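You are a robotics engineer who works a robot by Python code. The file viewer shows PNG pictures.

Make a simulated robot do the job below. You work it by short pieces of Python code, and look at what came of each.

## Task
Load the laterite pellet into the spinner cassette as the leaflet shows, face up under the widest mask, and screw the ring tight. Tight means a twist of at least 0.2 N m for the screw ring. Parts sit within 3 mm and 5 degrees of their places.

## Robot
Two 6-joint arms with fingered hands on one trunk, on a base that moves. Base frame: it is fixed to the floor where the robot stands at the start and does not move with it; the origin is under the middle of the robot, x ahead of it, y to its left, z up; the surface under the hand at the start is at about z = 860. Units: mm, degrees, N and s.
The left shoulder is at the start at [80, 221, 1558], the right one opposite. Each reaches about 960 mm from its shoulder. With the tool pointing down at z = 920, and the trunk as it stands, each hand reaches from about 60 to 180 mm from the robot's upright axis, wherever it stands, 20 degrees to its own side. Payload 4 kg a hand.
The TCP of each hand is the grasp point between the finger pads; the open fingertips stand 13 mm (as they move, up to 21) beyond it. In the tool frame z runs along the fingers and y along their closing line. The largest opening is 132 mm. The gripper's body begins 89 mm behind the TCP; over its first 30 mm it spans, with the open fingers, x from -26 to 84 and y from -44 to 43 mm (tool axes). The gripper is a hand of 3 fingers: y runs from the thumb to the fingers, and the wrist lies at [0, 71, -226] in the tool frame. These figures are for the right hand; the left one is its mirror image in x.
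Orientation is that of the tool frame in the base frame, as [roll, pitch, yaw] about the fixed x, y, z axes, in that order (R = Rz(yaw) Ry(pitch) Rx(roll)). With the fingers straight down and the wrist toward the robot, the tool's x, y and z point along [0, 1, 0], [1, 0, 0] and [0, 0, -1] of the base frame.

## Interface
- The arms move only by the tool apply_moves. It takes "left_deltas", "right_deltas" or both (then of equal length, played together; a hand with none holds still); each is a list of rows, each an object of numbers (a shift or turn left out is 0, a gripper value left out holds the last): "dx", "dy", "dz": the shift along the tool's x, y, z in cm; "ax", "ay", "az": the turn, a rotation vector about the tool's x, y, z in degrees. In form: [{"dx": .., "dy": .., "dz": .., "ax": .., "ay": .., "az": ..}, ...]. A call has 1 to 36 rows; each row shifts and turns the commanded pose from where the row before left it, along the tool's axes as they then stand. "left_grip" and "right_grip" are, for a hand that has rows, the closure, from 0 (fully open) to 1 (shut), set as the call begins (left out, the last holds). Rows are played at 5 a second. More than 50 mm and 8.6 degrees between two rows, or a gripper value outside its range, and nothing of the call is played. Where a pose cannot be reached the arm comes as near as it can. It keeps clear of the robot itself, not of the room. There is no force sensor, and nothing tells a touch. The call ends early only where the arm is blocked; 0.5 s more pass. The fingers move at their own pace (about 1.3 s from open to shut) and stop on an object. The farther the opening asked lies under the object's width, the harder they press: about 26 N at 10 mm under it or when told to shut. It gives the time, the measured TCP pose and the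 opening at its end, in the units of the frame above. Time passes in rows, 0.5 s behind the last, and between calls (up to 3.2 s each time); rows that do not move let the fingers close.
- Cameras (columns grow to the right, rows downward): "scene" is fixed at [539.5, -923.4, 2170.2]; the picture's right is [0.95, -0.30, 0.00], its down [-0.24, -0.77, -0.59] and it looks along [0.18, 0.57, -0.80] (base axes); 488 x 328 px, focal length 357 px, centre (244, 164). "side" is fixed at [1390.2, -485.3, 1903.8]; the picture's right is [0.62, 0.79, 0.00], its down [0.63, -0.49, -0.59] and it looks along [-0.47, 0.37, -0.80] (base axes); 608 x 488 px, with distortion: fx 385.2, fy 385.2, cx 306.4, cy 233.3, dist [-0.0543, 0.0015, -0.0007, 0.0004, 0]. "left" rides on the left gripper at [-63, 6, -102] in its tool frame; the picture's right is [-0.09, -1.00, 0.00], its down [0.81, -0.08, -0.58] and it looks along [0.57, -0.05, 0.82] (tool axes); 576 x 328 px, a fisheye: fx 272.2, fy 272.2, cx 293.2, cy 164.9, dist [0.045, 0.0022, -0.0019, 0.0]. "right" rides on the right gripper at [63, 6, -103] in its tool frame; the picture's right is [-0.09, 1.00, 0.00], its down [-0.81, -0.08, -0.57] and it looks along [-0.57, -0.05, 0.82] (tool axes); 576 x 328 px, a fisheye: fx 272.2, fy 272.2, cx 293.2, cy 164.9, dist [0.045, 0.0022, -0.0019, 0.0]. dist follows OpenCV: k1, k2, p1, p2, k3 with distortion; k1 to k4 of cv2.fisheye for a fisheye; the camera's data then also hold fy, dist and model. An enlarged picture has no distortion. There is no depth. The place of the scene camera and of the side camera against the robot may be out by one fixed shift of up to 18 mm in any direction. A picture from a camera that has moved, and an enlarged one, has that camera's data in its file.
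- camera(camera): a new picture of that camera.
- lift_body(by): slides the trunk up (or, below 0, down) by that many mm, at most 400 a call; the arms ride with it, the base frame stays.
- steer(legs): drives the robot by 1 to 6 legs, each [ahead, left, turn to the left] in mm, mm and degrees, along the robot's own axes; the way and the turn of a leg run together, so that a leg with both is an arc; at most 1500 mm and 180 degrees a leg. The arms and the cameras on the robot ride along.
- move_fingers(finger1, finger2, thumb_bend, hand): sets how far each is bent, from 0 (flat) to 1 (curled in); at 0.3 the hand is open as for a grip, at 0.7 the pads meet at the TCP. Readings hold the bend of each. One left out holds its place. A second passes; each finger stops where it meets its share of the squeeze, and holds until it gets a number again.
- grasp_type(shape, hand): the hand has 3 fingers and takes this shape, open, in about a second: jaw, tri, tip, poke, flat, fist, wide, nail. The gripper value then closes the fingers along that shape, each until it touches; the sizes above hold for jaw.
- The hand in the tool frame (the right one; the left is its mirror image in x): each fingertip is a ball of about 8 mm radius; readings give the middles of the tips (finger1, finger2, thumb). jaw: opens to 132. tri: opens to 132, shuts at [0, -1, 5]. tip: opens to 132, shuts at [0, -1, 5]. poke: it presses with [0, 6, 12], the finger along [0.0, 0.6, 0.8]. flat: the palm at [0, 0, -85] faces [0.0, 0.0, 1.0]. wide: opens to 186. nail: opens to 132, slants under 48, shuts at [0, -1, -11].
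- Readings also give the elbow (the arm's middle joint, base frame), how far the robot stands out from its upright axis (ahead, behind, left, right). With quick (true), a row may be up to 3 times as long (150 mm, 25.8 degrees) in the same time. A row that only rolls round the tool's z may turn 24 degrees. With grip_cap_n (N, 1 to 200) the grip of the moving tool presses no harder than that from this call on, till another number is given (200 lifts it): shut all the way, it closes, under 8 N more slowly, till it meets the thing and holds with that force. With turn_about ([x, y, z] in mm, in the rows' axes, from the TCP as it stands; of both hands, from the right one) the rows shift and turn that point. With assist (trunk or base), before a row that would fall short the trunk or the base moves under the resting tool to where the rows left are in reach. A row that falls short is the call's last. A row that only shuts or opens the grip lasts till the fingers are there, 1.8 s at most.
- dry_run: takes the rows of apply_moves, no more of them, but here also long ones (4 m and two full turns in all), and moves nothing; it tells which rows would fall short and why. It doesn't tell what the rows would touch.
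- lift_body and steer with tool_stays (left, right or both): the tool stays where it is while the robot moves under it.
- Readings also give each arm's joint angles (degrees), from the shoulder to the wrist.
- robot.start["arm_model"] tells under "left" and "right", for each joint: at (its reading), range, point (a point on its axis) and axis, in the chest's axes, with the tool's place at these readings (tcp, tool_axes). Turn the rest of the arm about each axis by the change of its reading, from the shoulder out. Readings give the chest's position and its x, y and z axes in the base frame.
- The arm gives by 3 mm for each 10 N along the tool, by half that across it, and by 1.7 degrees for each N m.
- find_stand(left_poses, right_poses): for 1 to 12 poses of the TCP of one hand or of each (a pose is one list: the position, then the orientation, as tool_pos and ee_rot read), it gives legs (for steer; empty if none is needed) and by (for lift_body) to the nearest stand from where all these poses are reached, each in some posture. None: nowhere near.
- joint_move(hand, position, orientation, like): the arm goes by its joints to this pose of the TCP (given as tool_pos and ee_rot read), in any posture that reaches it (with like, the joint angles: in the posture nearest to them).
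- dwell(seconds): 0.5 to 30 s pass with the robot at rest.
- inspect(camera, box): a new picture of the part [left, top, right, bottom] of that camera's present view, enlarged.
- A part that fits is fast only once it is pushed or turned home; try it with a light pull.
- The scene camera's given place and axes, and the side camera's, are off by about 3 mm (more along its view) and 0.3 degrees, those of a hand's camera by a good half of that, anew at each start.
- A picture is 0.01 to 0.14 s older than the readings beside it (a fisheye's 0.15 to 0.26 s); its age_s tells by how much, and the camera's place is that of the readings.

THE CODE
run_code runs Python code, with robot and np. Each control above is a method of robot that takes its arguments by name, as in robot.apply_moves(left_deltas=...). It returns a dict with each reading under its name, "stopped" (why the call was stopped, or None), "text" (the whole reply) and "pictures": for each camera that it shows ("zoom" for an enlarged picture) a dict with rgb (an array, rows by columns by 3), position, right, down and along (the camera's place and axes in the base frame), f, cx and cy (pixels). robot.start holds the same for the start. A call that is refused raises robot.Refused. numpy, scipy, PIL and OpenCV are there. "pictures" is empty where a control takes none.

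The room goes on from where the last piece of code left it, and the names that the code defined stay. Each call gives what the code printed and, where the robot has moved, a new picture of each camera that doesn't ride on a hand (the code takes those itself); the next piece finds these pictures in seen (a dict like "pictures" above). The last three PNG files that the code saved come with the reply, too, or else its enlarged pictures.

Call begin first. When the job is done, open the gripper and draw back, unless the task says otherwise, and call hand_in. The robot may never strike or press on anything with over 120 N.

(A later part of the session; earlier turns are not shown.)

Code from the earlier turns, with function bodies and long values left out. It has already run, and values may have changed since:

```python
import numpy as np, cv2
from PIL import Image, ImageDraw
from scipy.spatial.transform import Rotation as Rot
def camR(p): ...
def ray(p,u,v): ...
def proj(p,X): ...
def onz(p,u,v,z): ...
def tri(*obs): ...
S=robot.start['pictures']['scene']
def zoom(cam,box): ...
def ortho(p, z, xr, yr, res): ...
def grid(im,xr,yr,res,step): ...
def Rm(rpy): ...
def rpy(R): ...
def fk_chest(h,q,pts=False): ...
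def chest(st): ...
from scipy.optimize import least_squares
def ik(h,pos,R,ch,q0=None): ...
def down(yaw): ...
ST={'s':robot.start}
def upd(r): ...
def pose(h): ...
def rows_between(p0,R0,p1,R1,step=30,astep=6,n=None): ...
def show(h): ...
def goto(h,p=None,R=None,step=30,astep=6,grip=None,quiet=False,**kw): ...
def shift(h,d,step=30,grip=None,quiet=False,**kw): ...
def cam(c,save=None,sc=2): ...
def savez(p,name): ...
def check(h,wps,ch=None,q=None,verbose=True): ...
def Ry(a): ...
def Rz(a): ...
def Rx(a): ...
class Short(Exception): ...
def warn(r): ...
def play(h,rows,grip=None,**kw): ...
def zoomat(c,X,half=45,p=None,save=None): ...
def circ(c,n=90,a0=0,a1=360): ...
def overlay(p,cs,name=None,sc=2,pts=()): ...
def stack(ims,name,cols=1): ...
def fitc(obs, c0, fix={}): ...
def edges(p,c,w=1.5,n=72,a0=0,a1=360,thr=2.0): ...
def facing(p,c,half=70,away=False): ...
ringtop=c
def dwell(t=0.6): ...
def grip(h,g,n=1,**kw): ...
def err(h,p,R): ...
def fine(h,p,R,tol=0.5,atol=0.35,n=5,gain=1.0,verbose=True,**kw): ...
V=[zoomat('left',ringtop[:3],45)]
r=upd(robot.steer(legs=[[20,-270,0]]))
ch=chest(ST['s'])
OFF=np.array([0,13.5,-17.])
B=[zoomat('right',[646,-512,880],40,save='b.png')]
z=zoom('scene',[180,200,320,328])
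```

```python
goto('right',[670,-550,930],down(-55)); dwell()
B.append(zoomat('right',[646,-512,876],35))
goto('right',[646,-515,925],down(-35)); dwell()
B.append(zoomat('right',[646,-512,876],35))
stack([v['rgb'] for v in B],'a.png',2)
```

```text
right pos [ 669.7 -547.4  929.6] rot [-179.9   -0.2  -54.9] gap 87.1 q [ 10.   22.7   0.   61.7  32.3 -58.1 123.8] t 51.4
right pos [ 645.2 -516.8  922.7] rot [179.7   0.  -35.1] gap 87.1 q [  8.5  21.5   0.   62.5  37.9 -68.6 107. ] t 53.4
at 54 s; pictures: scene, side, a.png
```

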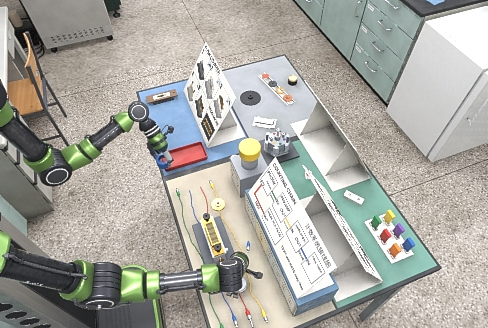

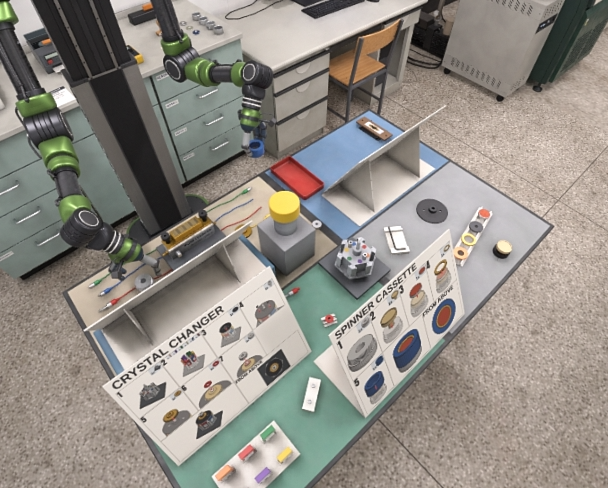

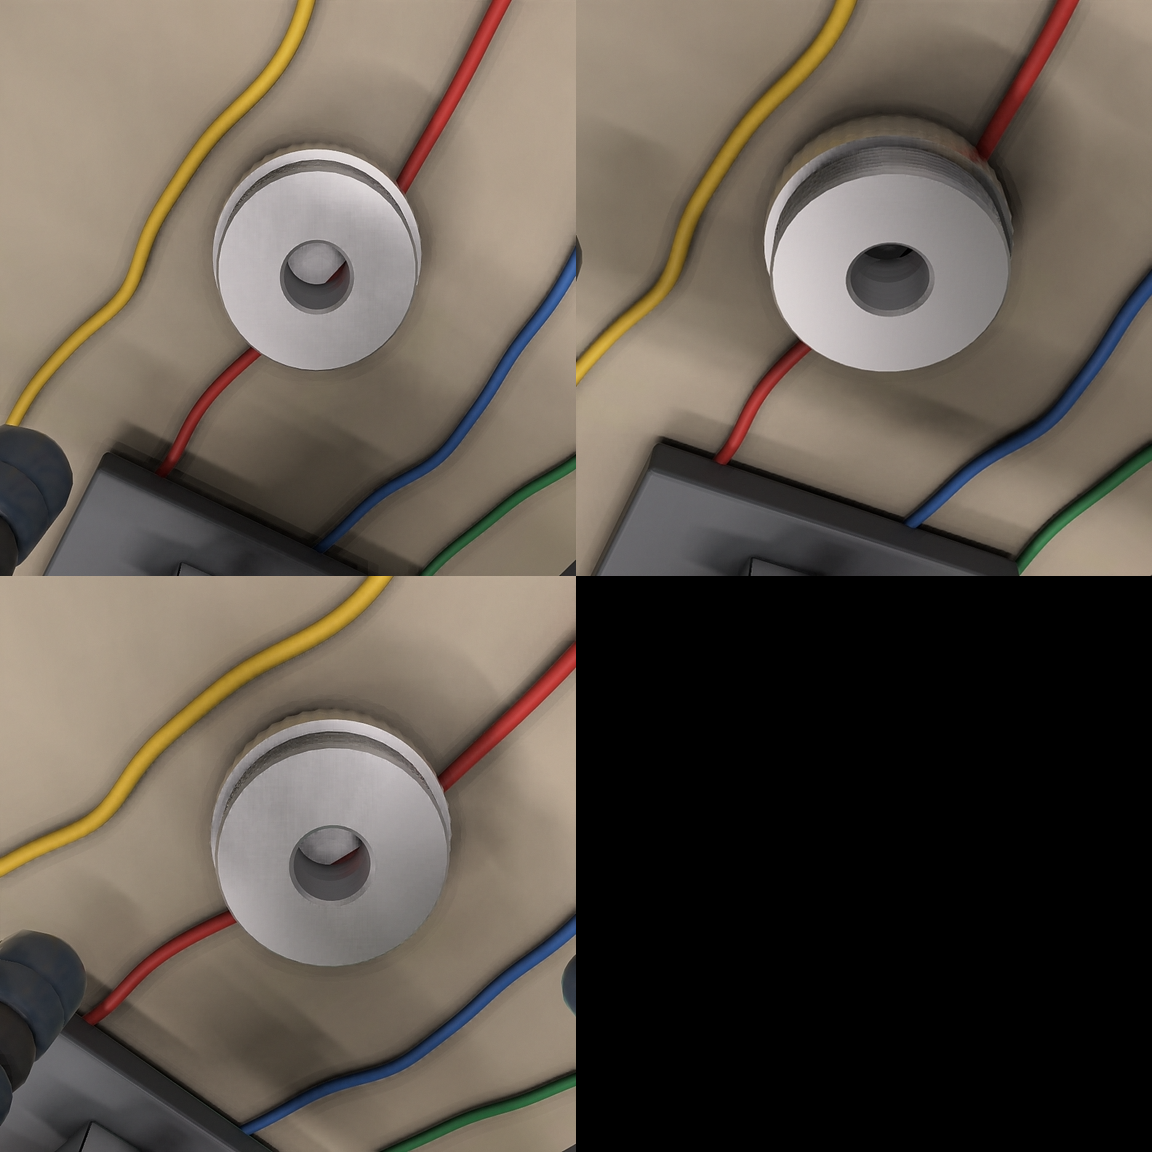

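```python
pts=[[(219,268),(416,272),(317,370),(320,172)],[(772-576,278),(1008-576,270),(888-576,371),(892-576,174)],[(217,860-576),(448,852-576),(333,965-576),(332,748-576)]]
c,e=fitc(list(zip(B,pts)),[646,-512,886,25]); print(c,e)
for it in range(2):
    c,e=fitc([(v,edges(v,c,1.0)) for v in B],c); print(c,e)
bodytop=c
for v in B: print(fitc([(v,edges(v,c,1.0))],c,{2:c[2]}), fitc([(v,edges(v,c,1.0))],c))
print('bore chamfer',fitc([(v,edges(v,[c[0],c[1],c[2],9],1.0)) for v in B],[c[0],c[1],c[2],9]))
sh=[[(320,150),(213,255),(421,250)],[(895-576,136),(764-576,240),(1013-576,235)],[(330,720-576),(211,835-576),(451,828-576)]]
print('shoulder',fitc(list(zip(B,sh)),c-[0,0,13,-3],{0:c[0],1:c[1]}))
th=[[(320,160)],[(893-576,147)],[(330,732-576)]]
print('thread bottom',fitc(list(zip(B,th)),c-[0,0,13,0],{0:c[0],1:c[1],3:c[3]}))
bt=[[(320,142)],[(895-576,115)],[(328,708-576)]]
print('bottom',fitc(list(zip(B,bt)),c-[0,0,26,-3],{0:c[0],1:c[1],3:27.8}))
stack([overlay(v,[c,[c[0],c[1],860,27.8]],sc=1) for v in B],'a.png',2)
```

```text
[ 645.74 -523.2   886.76   24.25] 0.22064230114463992
[ 645.93 -523.23  886.9    24.25] 0.1927110323364711
[ 645.92 -523.23  886.88   24.25] 0.1946662212771628
(array([ 645.85, -523.35,  886.88,   24.26]), 0.039032588802946196) (array([ 678.3, -569.4, 1069.6,    0. ]), 6.13840317670326e-08)
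(array([ 646.17, -523.12,  886.88,   24.21]), 0.19424923543527775) (array([ 699.4, -600.8, 1029.4,    0. ]), 1.2451835925206734e-06)
(array([ 645.8 , -523.18,  886.88,   24.25]), 0.1784289137455592) (array([ 692.8, -556.8, 1024.4,    0. ]), 6.262558629783639e-07)
bore chamfer (array([ 646.11, -523.04,  886.94,    8.99]), 0.27050441204306386)
shoulder (array([ 645.92, -523.23,  875.73,   26.93]), 0.19733239662729252)
thread bottom (array([ 645.92, -523.23,  874.68,   24.25]), 0.20902446923675125)
bottom (array([ 645.92, -523.23,  867.49,   27.8 ]), 0.2874816729824739)
at 54 s; pictures: a.png
```

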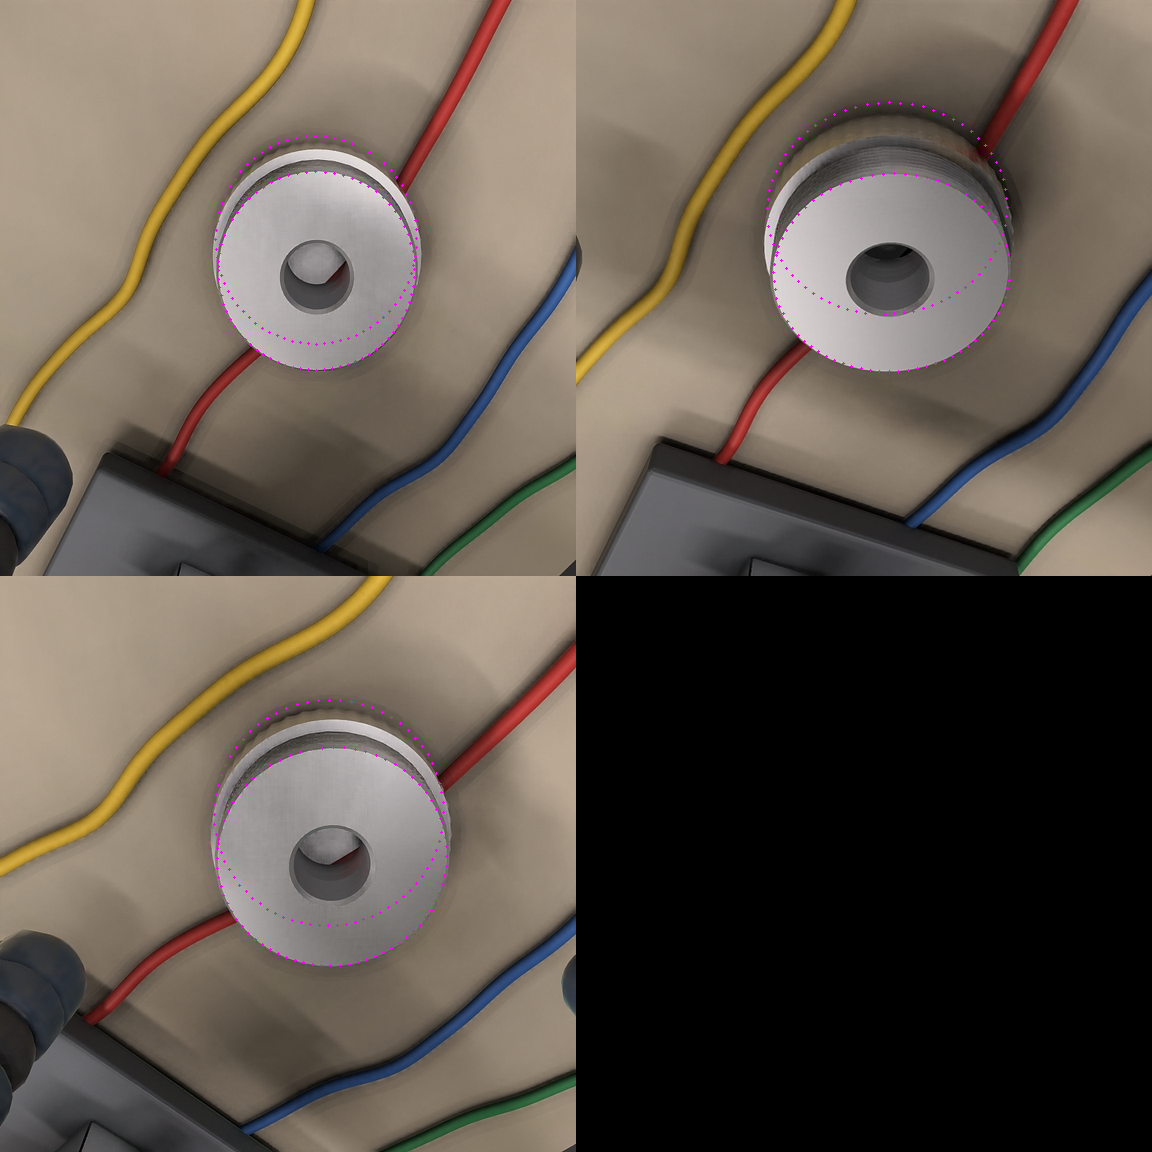

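```python
goto('right',[645.9,-523.2,900],down(-40),step=10); dwell()
fine('right',[645.9,-523.2,887],down(-40),tol=1.0,n=3)
V=[zoomat('right',bodytop[:3],40)]
print(fitc([(V[0],edges(V[0],bodytop,2.0))],bodytop,{3:24.25}))
grip('right',0.8,grip_cap_n=12); dwell(); show('right')
V.append(zoomat('right',bodytop[:3],40))
shift('right',[0,0,3],step=1.5); dwell(); show('right')
V.append(zoomat('right',bodytop[:3],40))
stack([overlay(v,[bodytop],sc=1) for v in V],'a.png',2)
```

```text
right pos [ 645.4 -523.8  897.9] rot [179.9   0.3 -40.1] gap 87.1 q [  9.2  22.2   0.   57.1  38.7 -62.4 107.6] t 55.1
  err [  0.5   0.5 -10.8] [-0.05 -0.22  0.1 ]
  err [-1.  -0.9 -0.2] [-0.05 -0.22  0.1 ]
  err [-1.3 -1.1 -0.3] [-0.05 -0.22  0.1 ]
  err [0.1 0.5 1.2] [-0.05 -0.22  0.1 ]
(array([ 647.44, -523.57,  886.28,   24.25]), 1.031775628062835)
right gap 43.6 bend [0.58, 0.56, 0.57] tips [[12.4, 28.6, 4.4], [-12.0, 30.4, 5.1], [-0.3, -29.6, 2.5]]
right pos [ 646.  -523.6  886.2] rot [179.8   0.3 -40.1] gap 43.6 q [  9.2  22.9   0.   54.2  39.3 -60.7 106. ] t 60.1
right pos [ 644.1 -522.8  889.7] rot [179.9   0.3 -40.1] gap 43.6 q [  9.2  22.5   0.   55.4  39.2 -61.2 106.5] t 60.8
right pos [ 644.2 -522.9  889.7] rot [179.9   0.3 -40.1] gap 43.6 q [  9.2  22.5   0.   55.3  39.2 -61.2 106.4] t 61.4
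at 61 s; pictures: scene, side, a.png
```

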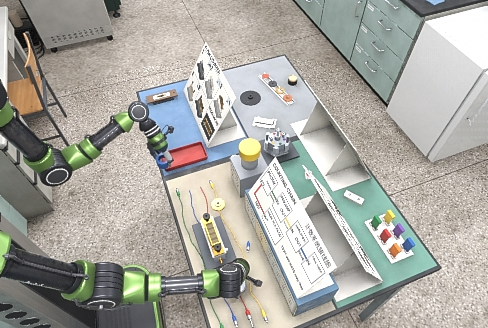

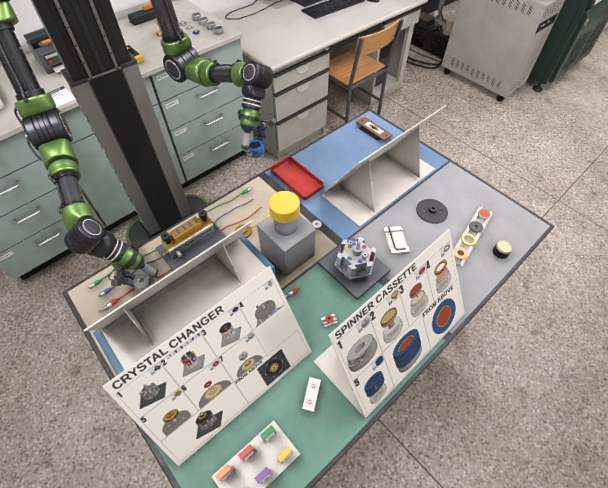

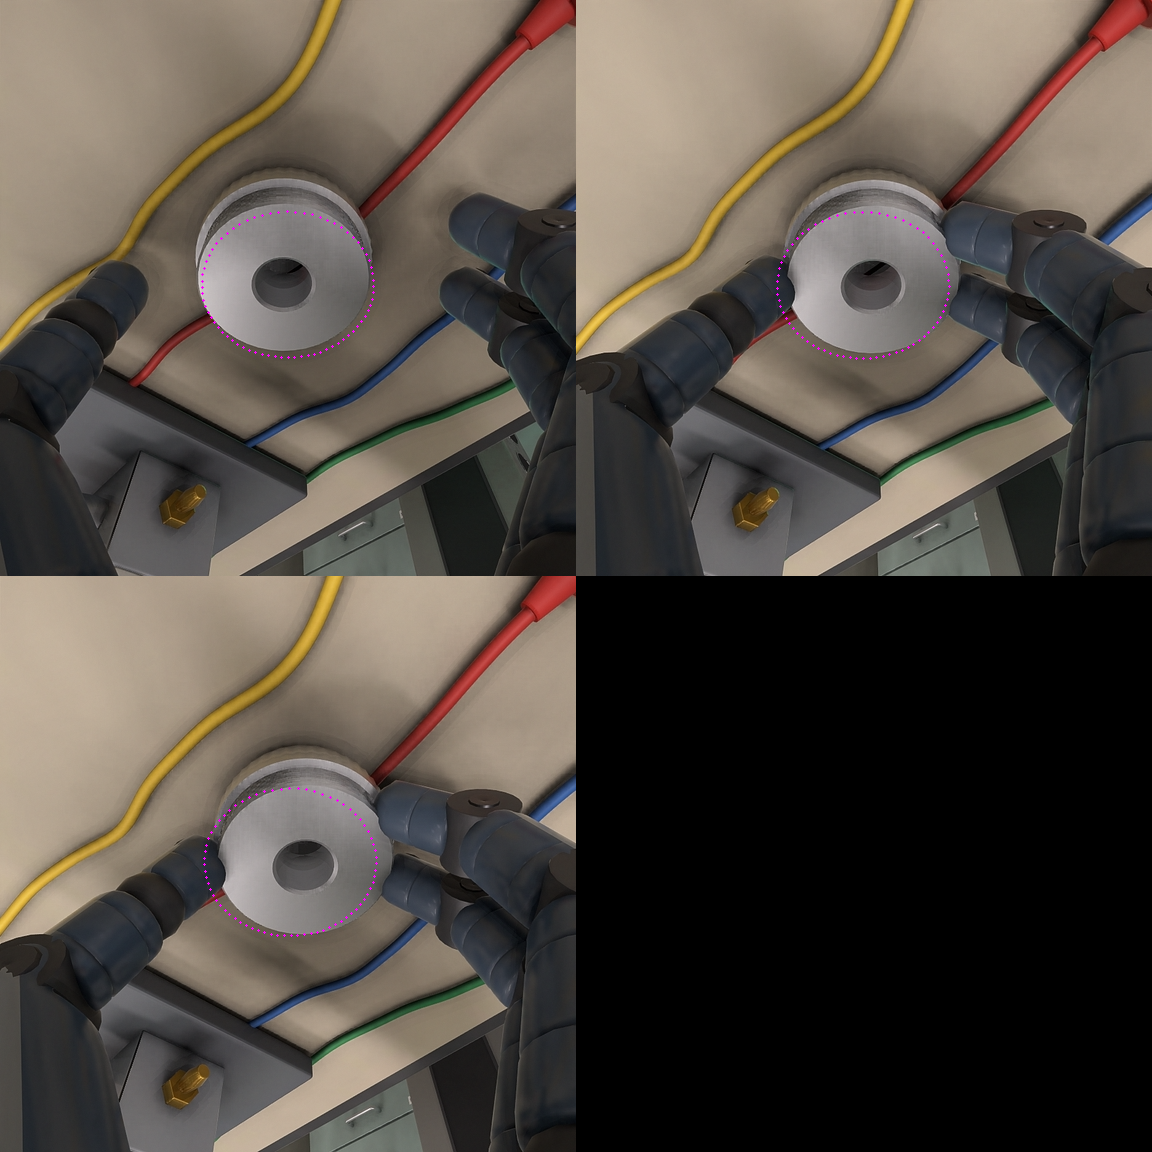

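```python
shift('right',[0,0,-3.5],step=1.5); dwell()
grip('right',0.48); dwell()
shift('right',[0,0,-3],step=1.5); dwell(); show('right')
V=[zoomat('right',bodytop[:3],40)]
grip('right',0.85,grip_cap_n=15); dwell(); show('right')
V.append(zoomat('right',bodytop[:3],40))
shift('right',[0,0,25],step=5); dwell(); show('right')
V.append(zoomat('right',bodytop[:3]+[0,0,25],40))
stack([v['rgb'] for v in V],'a.png',2)
```

```text
right pos [ 644.7 -524.3  886.1] rot [179.9   0.2 -40.1] gap 43.6 q [  9.2  22.7   0.   54.5  39.3 -60.8 106. ] t 62.2
right gap 67.0 bend [0.5, 0.5, 0.49] tips [[11.7, 42.3, 4.3], [-12.1, 41.9, 6.0], [-0.2, -42.2, 3.9]]
right pos [ 645.3 -524.2  884.3] rot [179.9   0.2 -40.1] gap 67.6 q [  9.2  23.2   0.   53.4  39.6 -60.3 105.4] t 65.4
right pos [ 645.2 -524.2  884. ] rot [179.9   0.2 -40.1] gap 67.6 q [  9.3  23.1   0.   53.3  39.6 -60.2 105.4] t 66.0
right gap 42.7 bend [0.58, 0.56, 0.57] tips [[12.2, 28.2, 5.6], [-11.5, 30.4, 5.5], [0.3, -29.5, 3.6]]
right pos [ 645.4 -524.   884.2] rot [179.8   0.2 -40.1] gap 42.7 q [  9.2  23.2   0.   53.3  39.5 -60.3 105.5] t 67.8
right pos [ 644.7 -524.9  908.9] rot [179.9   0.2 -40.1] gap 41.0 q [  9.3  21.3   0.   60.4  37.9 -64.3 109. ] t 69.2
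right pos [ 644.7 -524.6  909.3] rot [179.9   0.2 -40.1] gap 41.0 q [  9.3  21.3   0.   60.4  37.9 -64.4 109.1] t 69.8
at 70 s; pictures: scene, side, a.png
```

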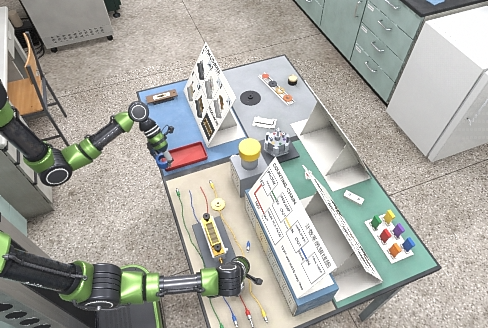

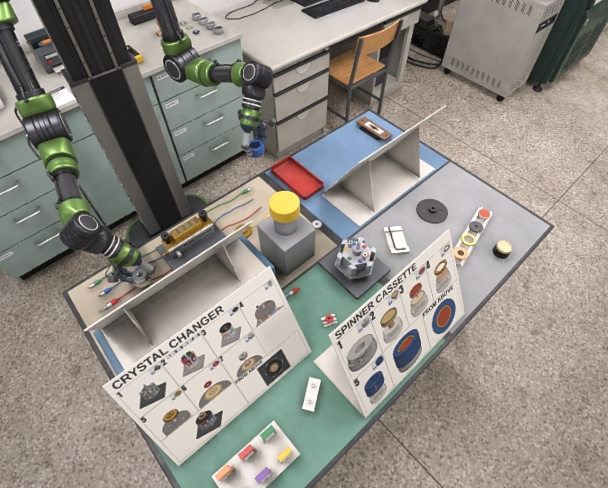

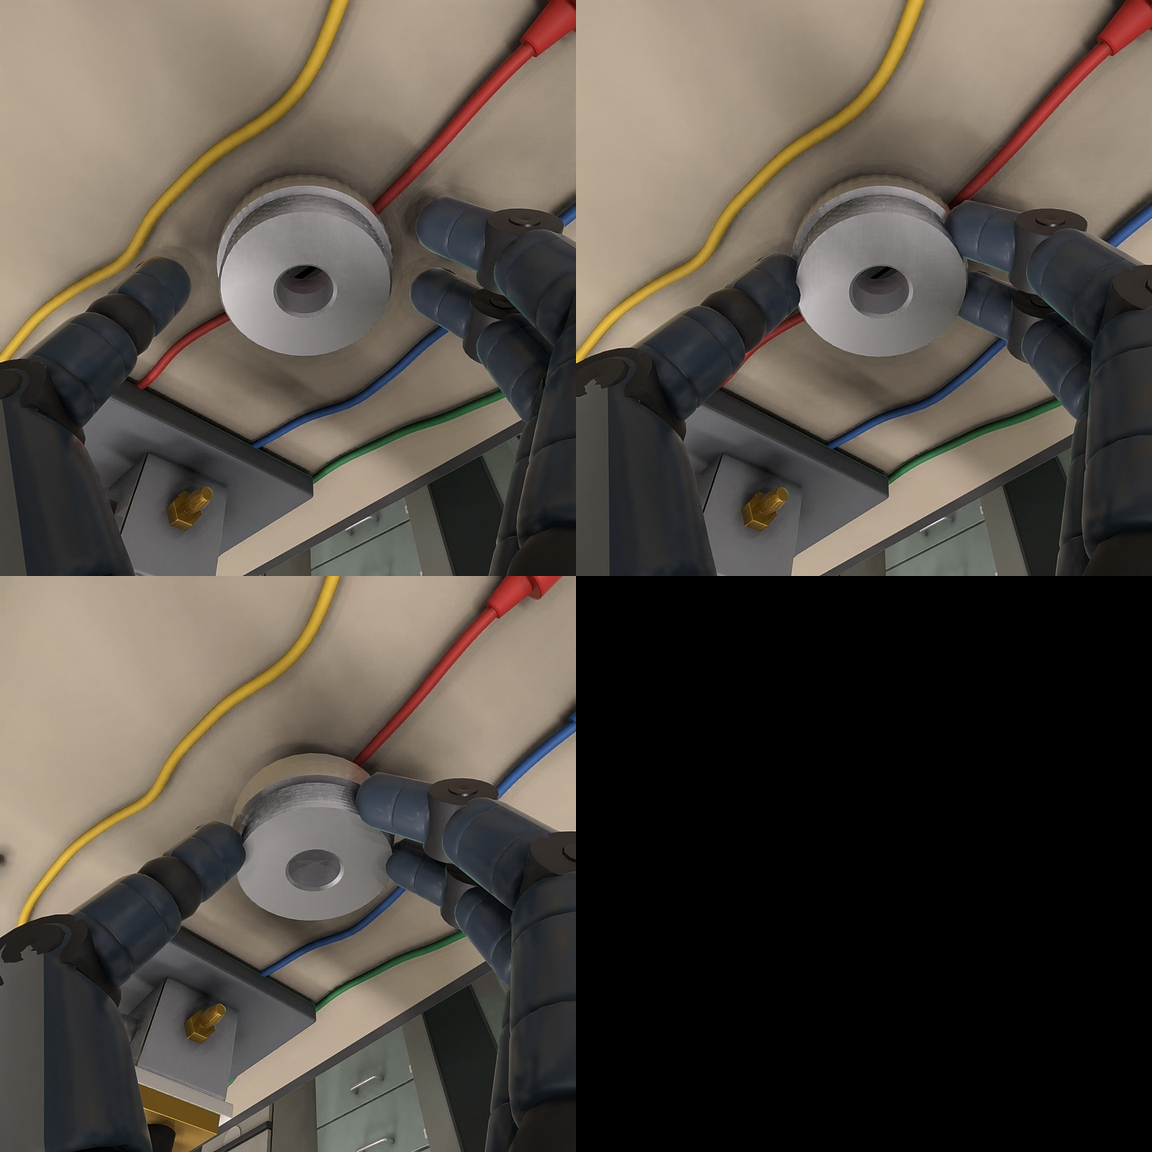

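```python
def circ3(x,r,n=90):
    # x: cx,cy,cz,tx,ty(deg)
    t=np.linspace(0,2*np.pi,n,endpoint=False); R=Rot.from_rotvec(np.radians([x[3],x[4],0])).as_matrix()
    return np.array(x[:3])+np.stack([r*np.cos(t),r*np.sin(t),0*t],1)@R.T
def fit3(obs,x0,prior=None):
    # obs: list of (pic, pts, radius, dz along axis)
    data=[]
    for p,uv,r,dz in obs:
        for u,v in uv:
            o,d=ray(p,u,v); data.append(np.r_[o,d,r,dz])
    A=np.array(data)
    def f(x):
        n=Rot.from_rotvec(np.radians([x[3],x[4],0])).as_matrix()[:,2]
        C=x[:3]+A[:,7:8]*n
        s=((C-A[:,:3])@n)/(A[:,3:6]@n); P=A[:,:3]+A[:,3:6]*s[:,None]
        res=np.linalg.norm(P-C,axis=1)-A[:,6]
        return res if prior is None else np.r_[res,prior(x)]
    s=least_squares(f,np.array(x0,float),loss='soft_l1',f_scale=.3)
    return s.x,float(np.sqrt(np.mean(s.fun**2)))
v=V[2]
Image.fromarray(v['rgb']).crop((200,150,440,390)).resize((960,960),Image.LANCZOS).save('a.png')
z=zoom('scene',[215,255,275,305]); savez(z,'b.png')
z=zoom('side',[110,250,175,305]); savez(z,'c.png')
```

```text
at 70 s; pictures: a.png, b.png, c.png
```

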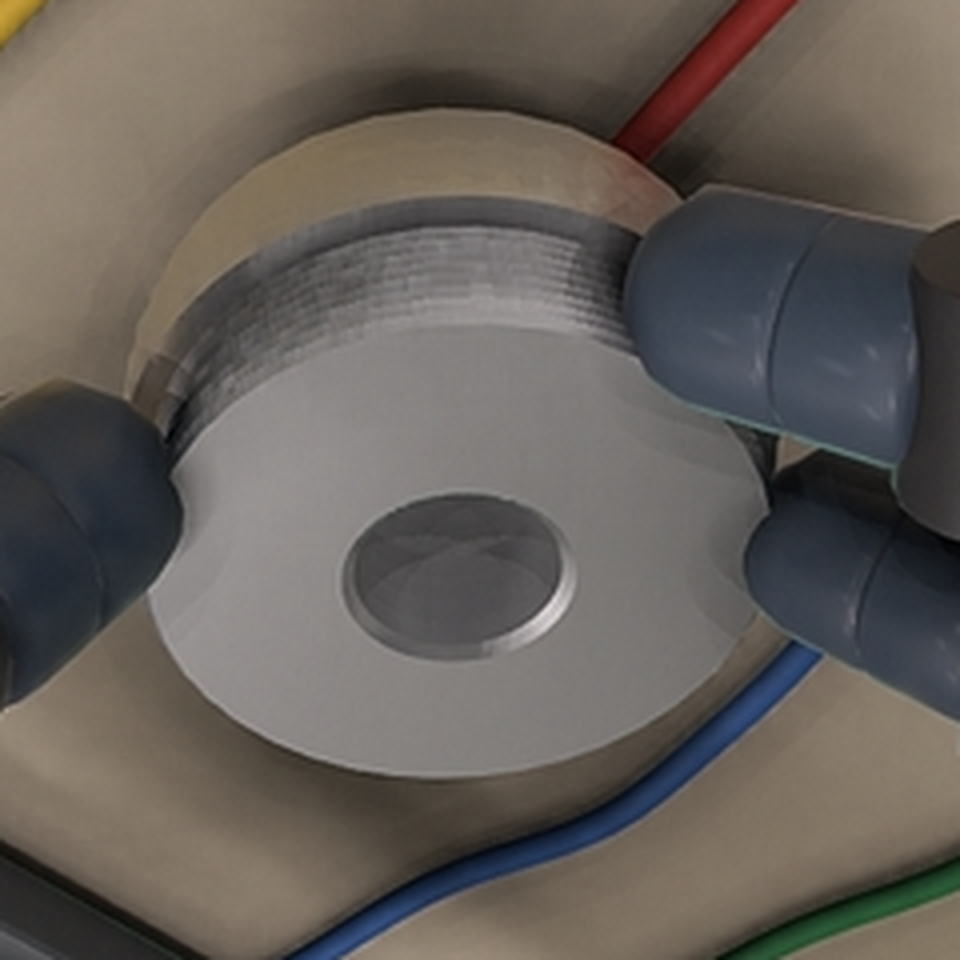

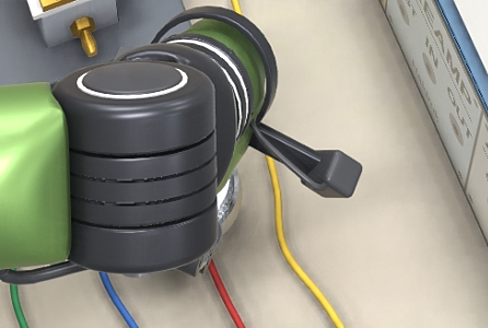

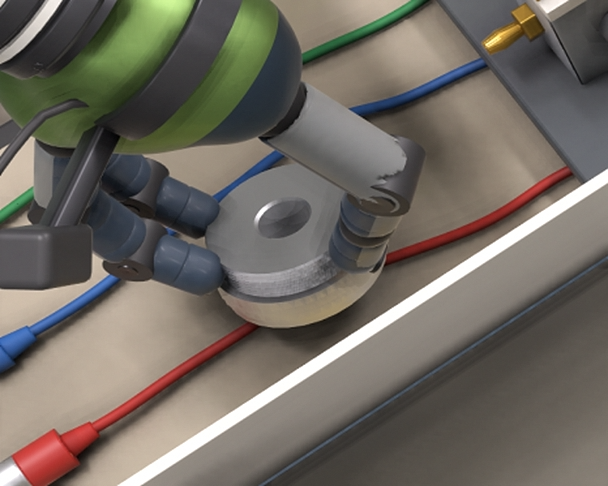

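```python
def cp(l,x0=200,y0=150,s=4): return [(x0+(u+.5)/s-.5,y0+(w+.5)/s-.5) for u,w in l]
top=cp([(150,605),(200,680),(300,750),(440,778),(600,745),(700,685),(200,440),(300,365),(480,324),(600,342),(750,470)])
bot=cp([(450,108),(300,140),(200,210),(600,138)])
x,e=fit3([(v,top,24.25,0)],[645,-524,903,0,0]); print(x,e)
x2,e=fit3([(v,top,24.25,0),(v,cp([(340,575),(578,575),(455,660),(470,492)]),9,0)],x); print(x2,e)
show('right')
for H in [22,24,26,28]:
    print(H,fit3([(v,top,24.25,0),(v,bot,27,-H)],x))
```

```text
[ 635.24 -522.46  901.92   -5.42   -7.7 ] 0.2045596578014005
[ 635.47 -522.66  902.38   -5.6    -7.89] 0.2343195269952158
right pos [ 644.7 -524.6  909.3] rot [179.9   0.2 -40.1] gap 41.0 q [  9.3  21.3   0.   60.4  37.9 -64.4 109.1] t 69.8
22 (array([ 636.87, -524.21,  905.52,   -6.82,  -10.  ]), 0.414609887929933)
24 (array([ 636.07, -523.25,  903.68,   -6.11,   -8.84]), 0.23967872865130624)
26 (array([ 635.27, -522.43,  901.93,   -5.31,   -7.82]), 0.1906321825734019)
28 (array([ 634.56, -521.81,  900.43,   -4.4 ,   -7.06]), 0.286283032466775)
at 70 s; pictures: none, as the robot has not moved
```

```python
shift('right',[3,0,-11],step=2); dwell()
V=[zoomat('right',bodytop[:3],40)]
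shift('right',[0,0,-4.5],step=1); dwell()
V.append(zoomat('right',bodytop[:3],40))
stack([overlay(v,[bodytop],sc=1) for v in V],'a.png',2)
print(ST['s']['right_fingertips'])
```

```text
right pos [ 648.6 -523.5  898.5] rot [179.9   0.2 -40.1] gap 40.5 q [  9.1  22.5   0.   56.8  38.7 -62.3 107.5] t 71.4
right pos [ 648.8 -524.7  894.1] rot [179.9   0.2 -40.1] gap 40.5 q [  9.2  23.    0.   55.1  39.  -61.4 106.7] t 73.4
[[12.7, 22.9, 4.3], [-12.7, 31.5, 6.7], [0.0, -27.5, 3.0]]
at 74 s; pictures: scene, side, a.png
```

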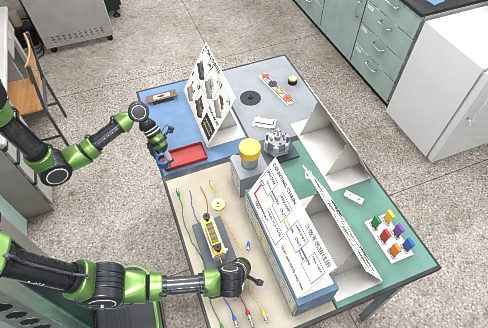

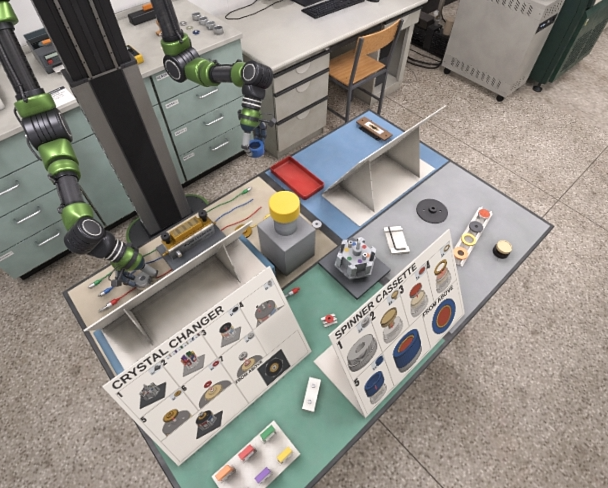

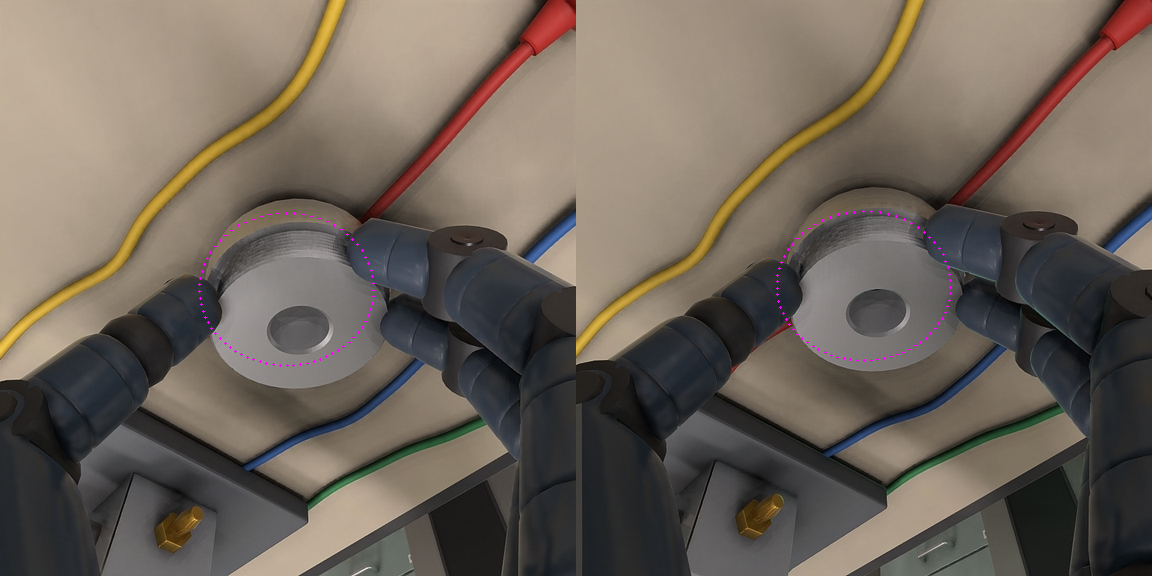

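```python
shift('right',[0,0,-1],step=1)
grip('right',0.45); dwell(1)
v=zoomat('right',bodytop[:3],40)
c=bodytop.copy()
for w in [8,4,2,1]:
    c,e=fitc([(v,edges(v,c,w,**facing(v,c,110,True)))],c,{2:bodytop[2],3:24.25}); print(c,e)
overlay(v,[c],'a.png')
```

```text
right pos [ 648.6 -524.3  893.6] rot [179.9   0.3 -40.1] gap 40.3 q [  9.1  23.1   0.   54.9  39.1 -61.4 106.6] t 74.2
right gap 71.1 bend [0.48, 0.48, 0.48] tips [[11.7, 43.4, 4.9], [-11.7, 44.9, 4.8], [-0.4, -45.3, 4.5]]
[ 640.84 -520.4   886.88   24.25] 0.7360462566716193
[ 640.77 -520.41  886.88   24.25] 0.2836879963498819
[ 640.77 -520.43  886.88   24.25] 0.2942143234205174
[ 640.74 -520.46  886.88   24.25] 0.16907856448957692
at 77 s; pictures: scene, side, a.png
```

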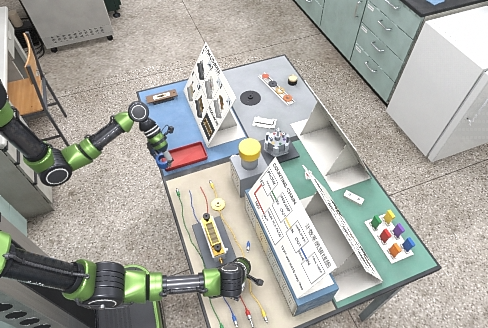

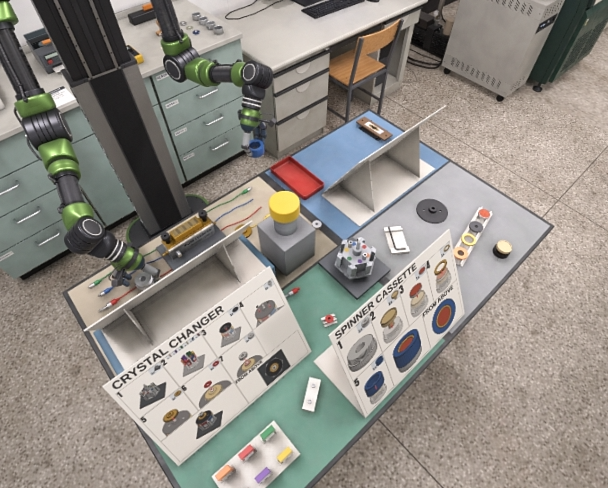

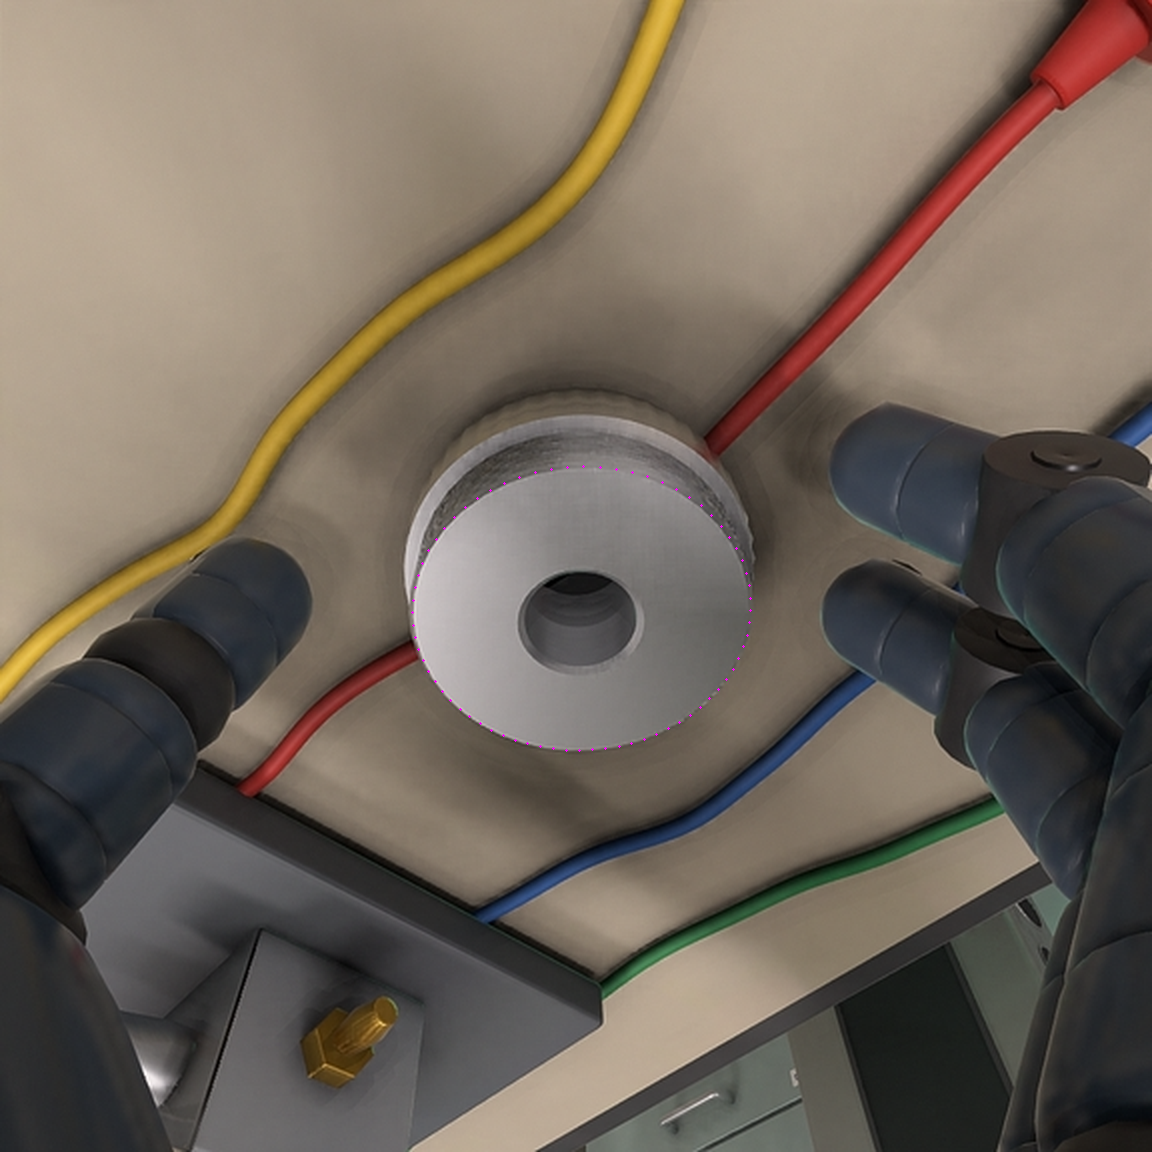

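```python
def tips(h):
    p,R=pose(h); return np.array([p+R@np.array(t) for t in ST['s'][h+'_fingertips']])
def ball_outline(p,X,r=8,n=60):
    d=X-p['position']; L=np.linalg.norm(d); d=d/L
    a=np.cross(d,[0.3,0.5,1]); a/=np.linalg.norm(a); b=np.cross(d,a); t=np.linspace(0,2*np.pi,n,endpoint=False)
    rr=r*np.sqrt(1-r*r/L/L)
    return X-d*r*r/L+rr*(np.outer(np.cos(t),a)+np.outer(np.sin(t),b))
def ov_tips(p,h,sc=2):
    I=Image.fromarray(p['rgb']).resize((p['rgb'].shape[1]*sc,p['rgb'].shape[0]*sc),Image.LANCZOS); d=ImageDraw.Draw(I)
    for X in tips(h):
        for u,w in (proj(p,ball_outline(p,X))+.5)*sc: d.ellipse([u-1,w-1,u+1,w+1],fill=(255,255,0))
    return I
ov_tips(v,'right').save('a.png')
p0,R0=pose('right'); print('cam in tool',R0.T@(v['position']-p0), 'body in tool',R0.T@(c[:3]-p0))
vl=zoomat('left',pose('left')[0],45); ov_tips(vl,'left').save('b.png')
```

```text
cam in tool [  62.91    5.6  -101.51] body in tool [-7.79  3.38  6.15]
at 77 s; pictures: a.png, b.png
```

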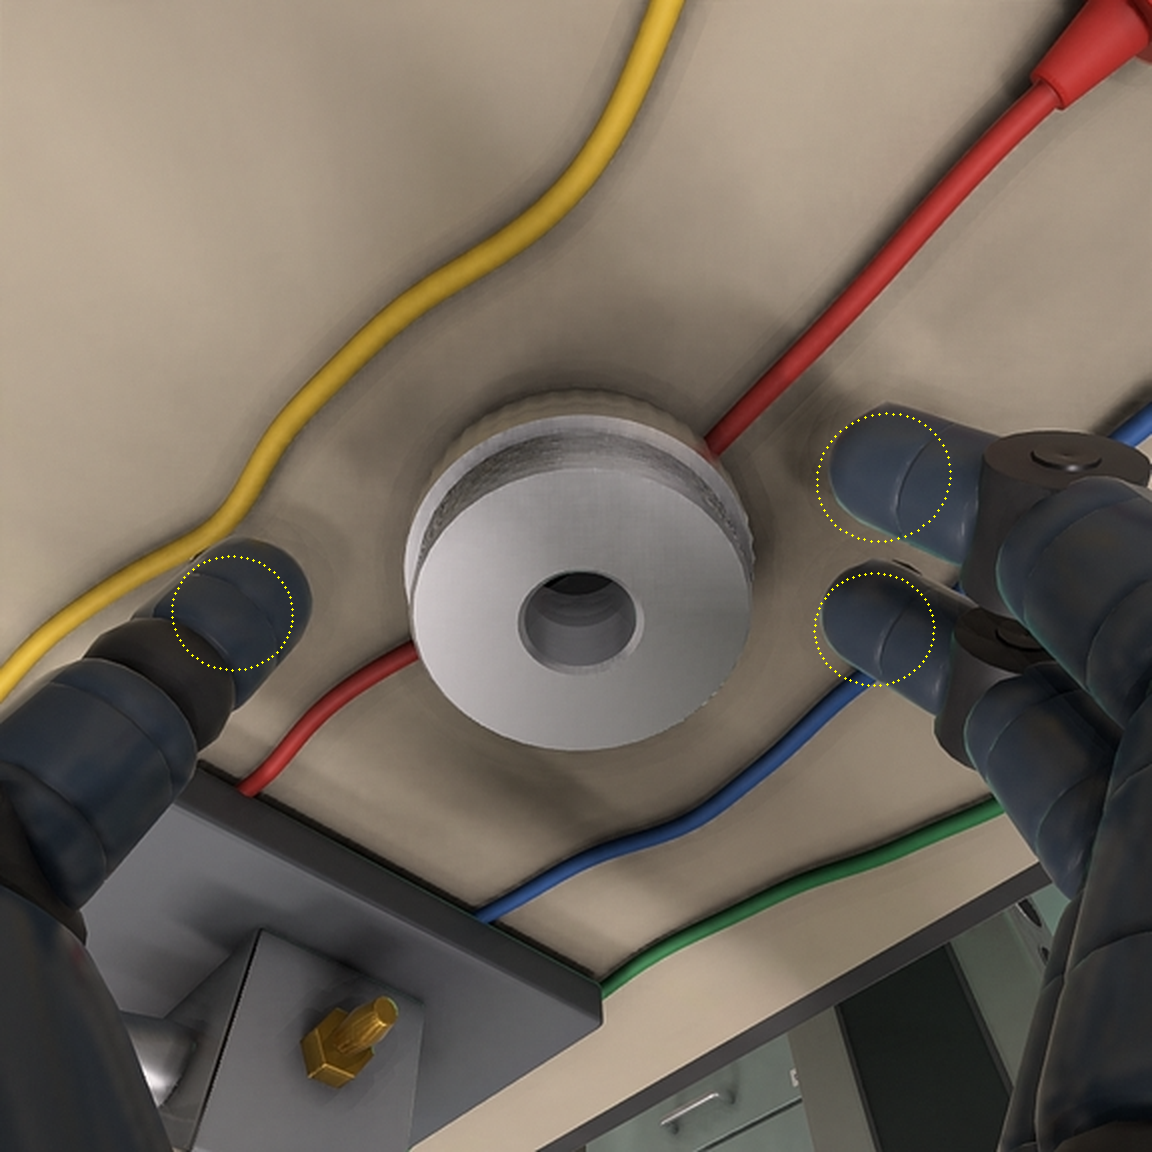

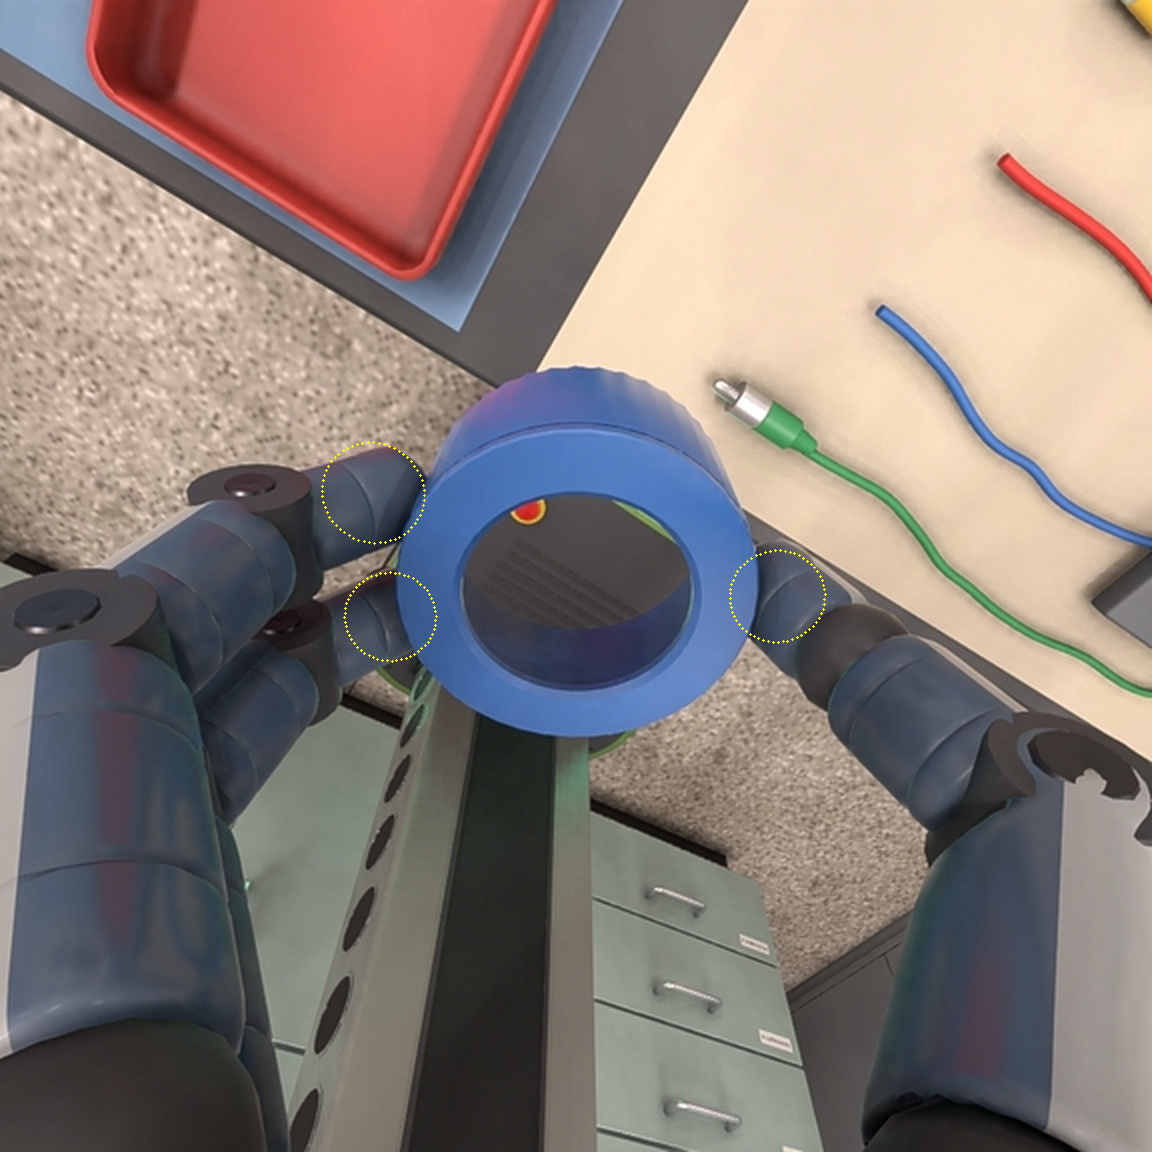

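```python
CAL={'right':np.array([-1.8,1.6,0.]),'left':np.array([0.,0,0])}
def corr(p,c):
    if c in CAL and not p.get('corr'):
        p=dict(p); p['raw']=np.array(p['position']); p['position']=p['raw']+camR(p)@CAL[c]; p['corr']=True; p['tool']=pose(c)
    return p
def zoom(c,box): return corr(robot.inspect(camera=c,box=box)['pictures']['zoom'],c)
def G(gap): return float(np.clip(1-(gap+1)/132,0,1))
def track(v,c,ws=(4,2,1),fix=(2,3),half=110,away=True):
    c=np.array(c,float)
    for w in ws:
        c,e=fitc([(v,edges(v,c,w,**facing(v,c,half,away)))],c,{k:c[k] for k in fix})
    return c,e
body=np.array([640.7,-520.5,885.8,24.25])
v=zoomat('right',body[:3],40); body,e=track(v,body); print(body,e)
Rb=down(-40)@Rx(-1.1)
goto('right',[body[0],body[1],895],Rb,step=5); grip('right',G(76)); 
goto('right',[body[0],body[1],880],Rb,step=4); dwell()
v=zoomat('right',body[:3],40); body,e=track(v,body); p0,R0=pose('right'); print(body,e,'in tool',R0.T@(body[:3]-p0))
I=ov_tips(v,'right'); I.save('a.png'); print(tips('right'))
```

```text
[ 639.81 -516.98  885.8    24.25] 0.35038850629040275
right pos [ 639.6 -518.1  894.9] rot [179.2   0.1 -39.9] gap 71.1 q [  8.2  21.    0.   58.5  37.6 -62.  108.7] t 77.7
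right gap 75.4 bend [0.47, 0.47, 0.48] tips [[11.9, 46.3, 4.8], [-12.4, 46.2, 5.2], [-0.7, -48.1, 3.4]]
right pos [ 638.5 -515.7  880.6] rot [178.6   0.  -40. ] gap 75.5 q [  8.   22.1   0.   54.4  38.  -59.7 107. ] t 79.4
[ 640.88 -518.22  885.8    24.25] 0.26353009197304283 in tool [ 3.24  0.56 -4.98]
[[ 618.   -558.99  876.99]
 [ 599.45 -543.3   876.55]
 [ 669.04 -478.57  876.39]]
at 80 s; pictures: scene, side, a.png
```

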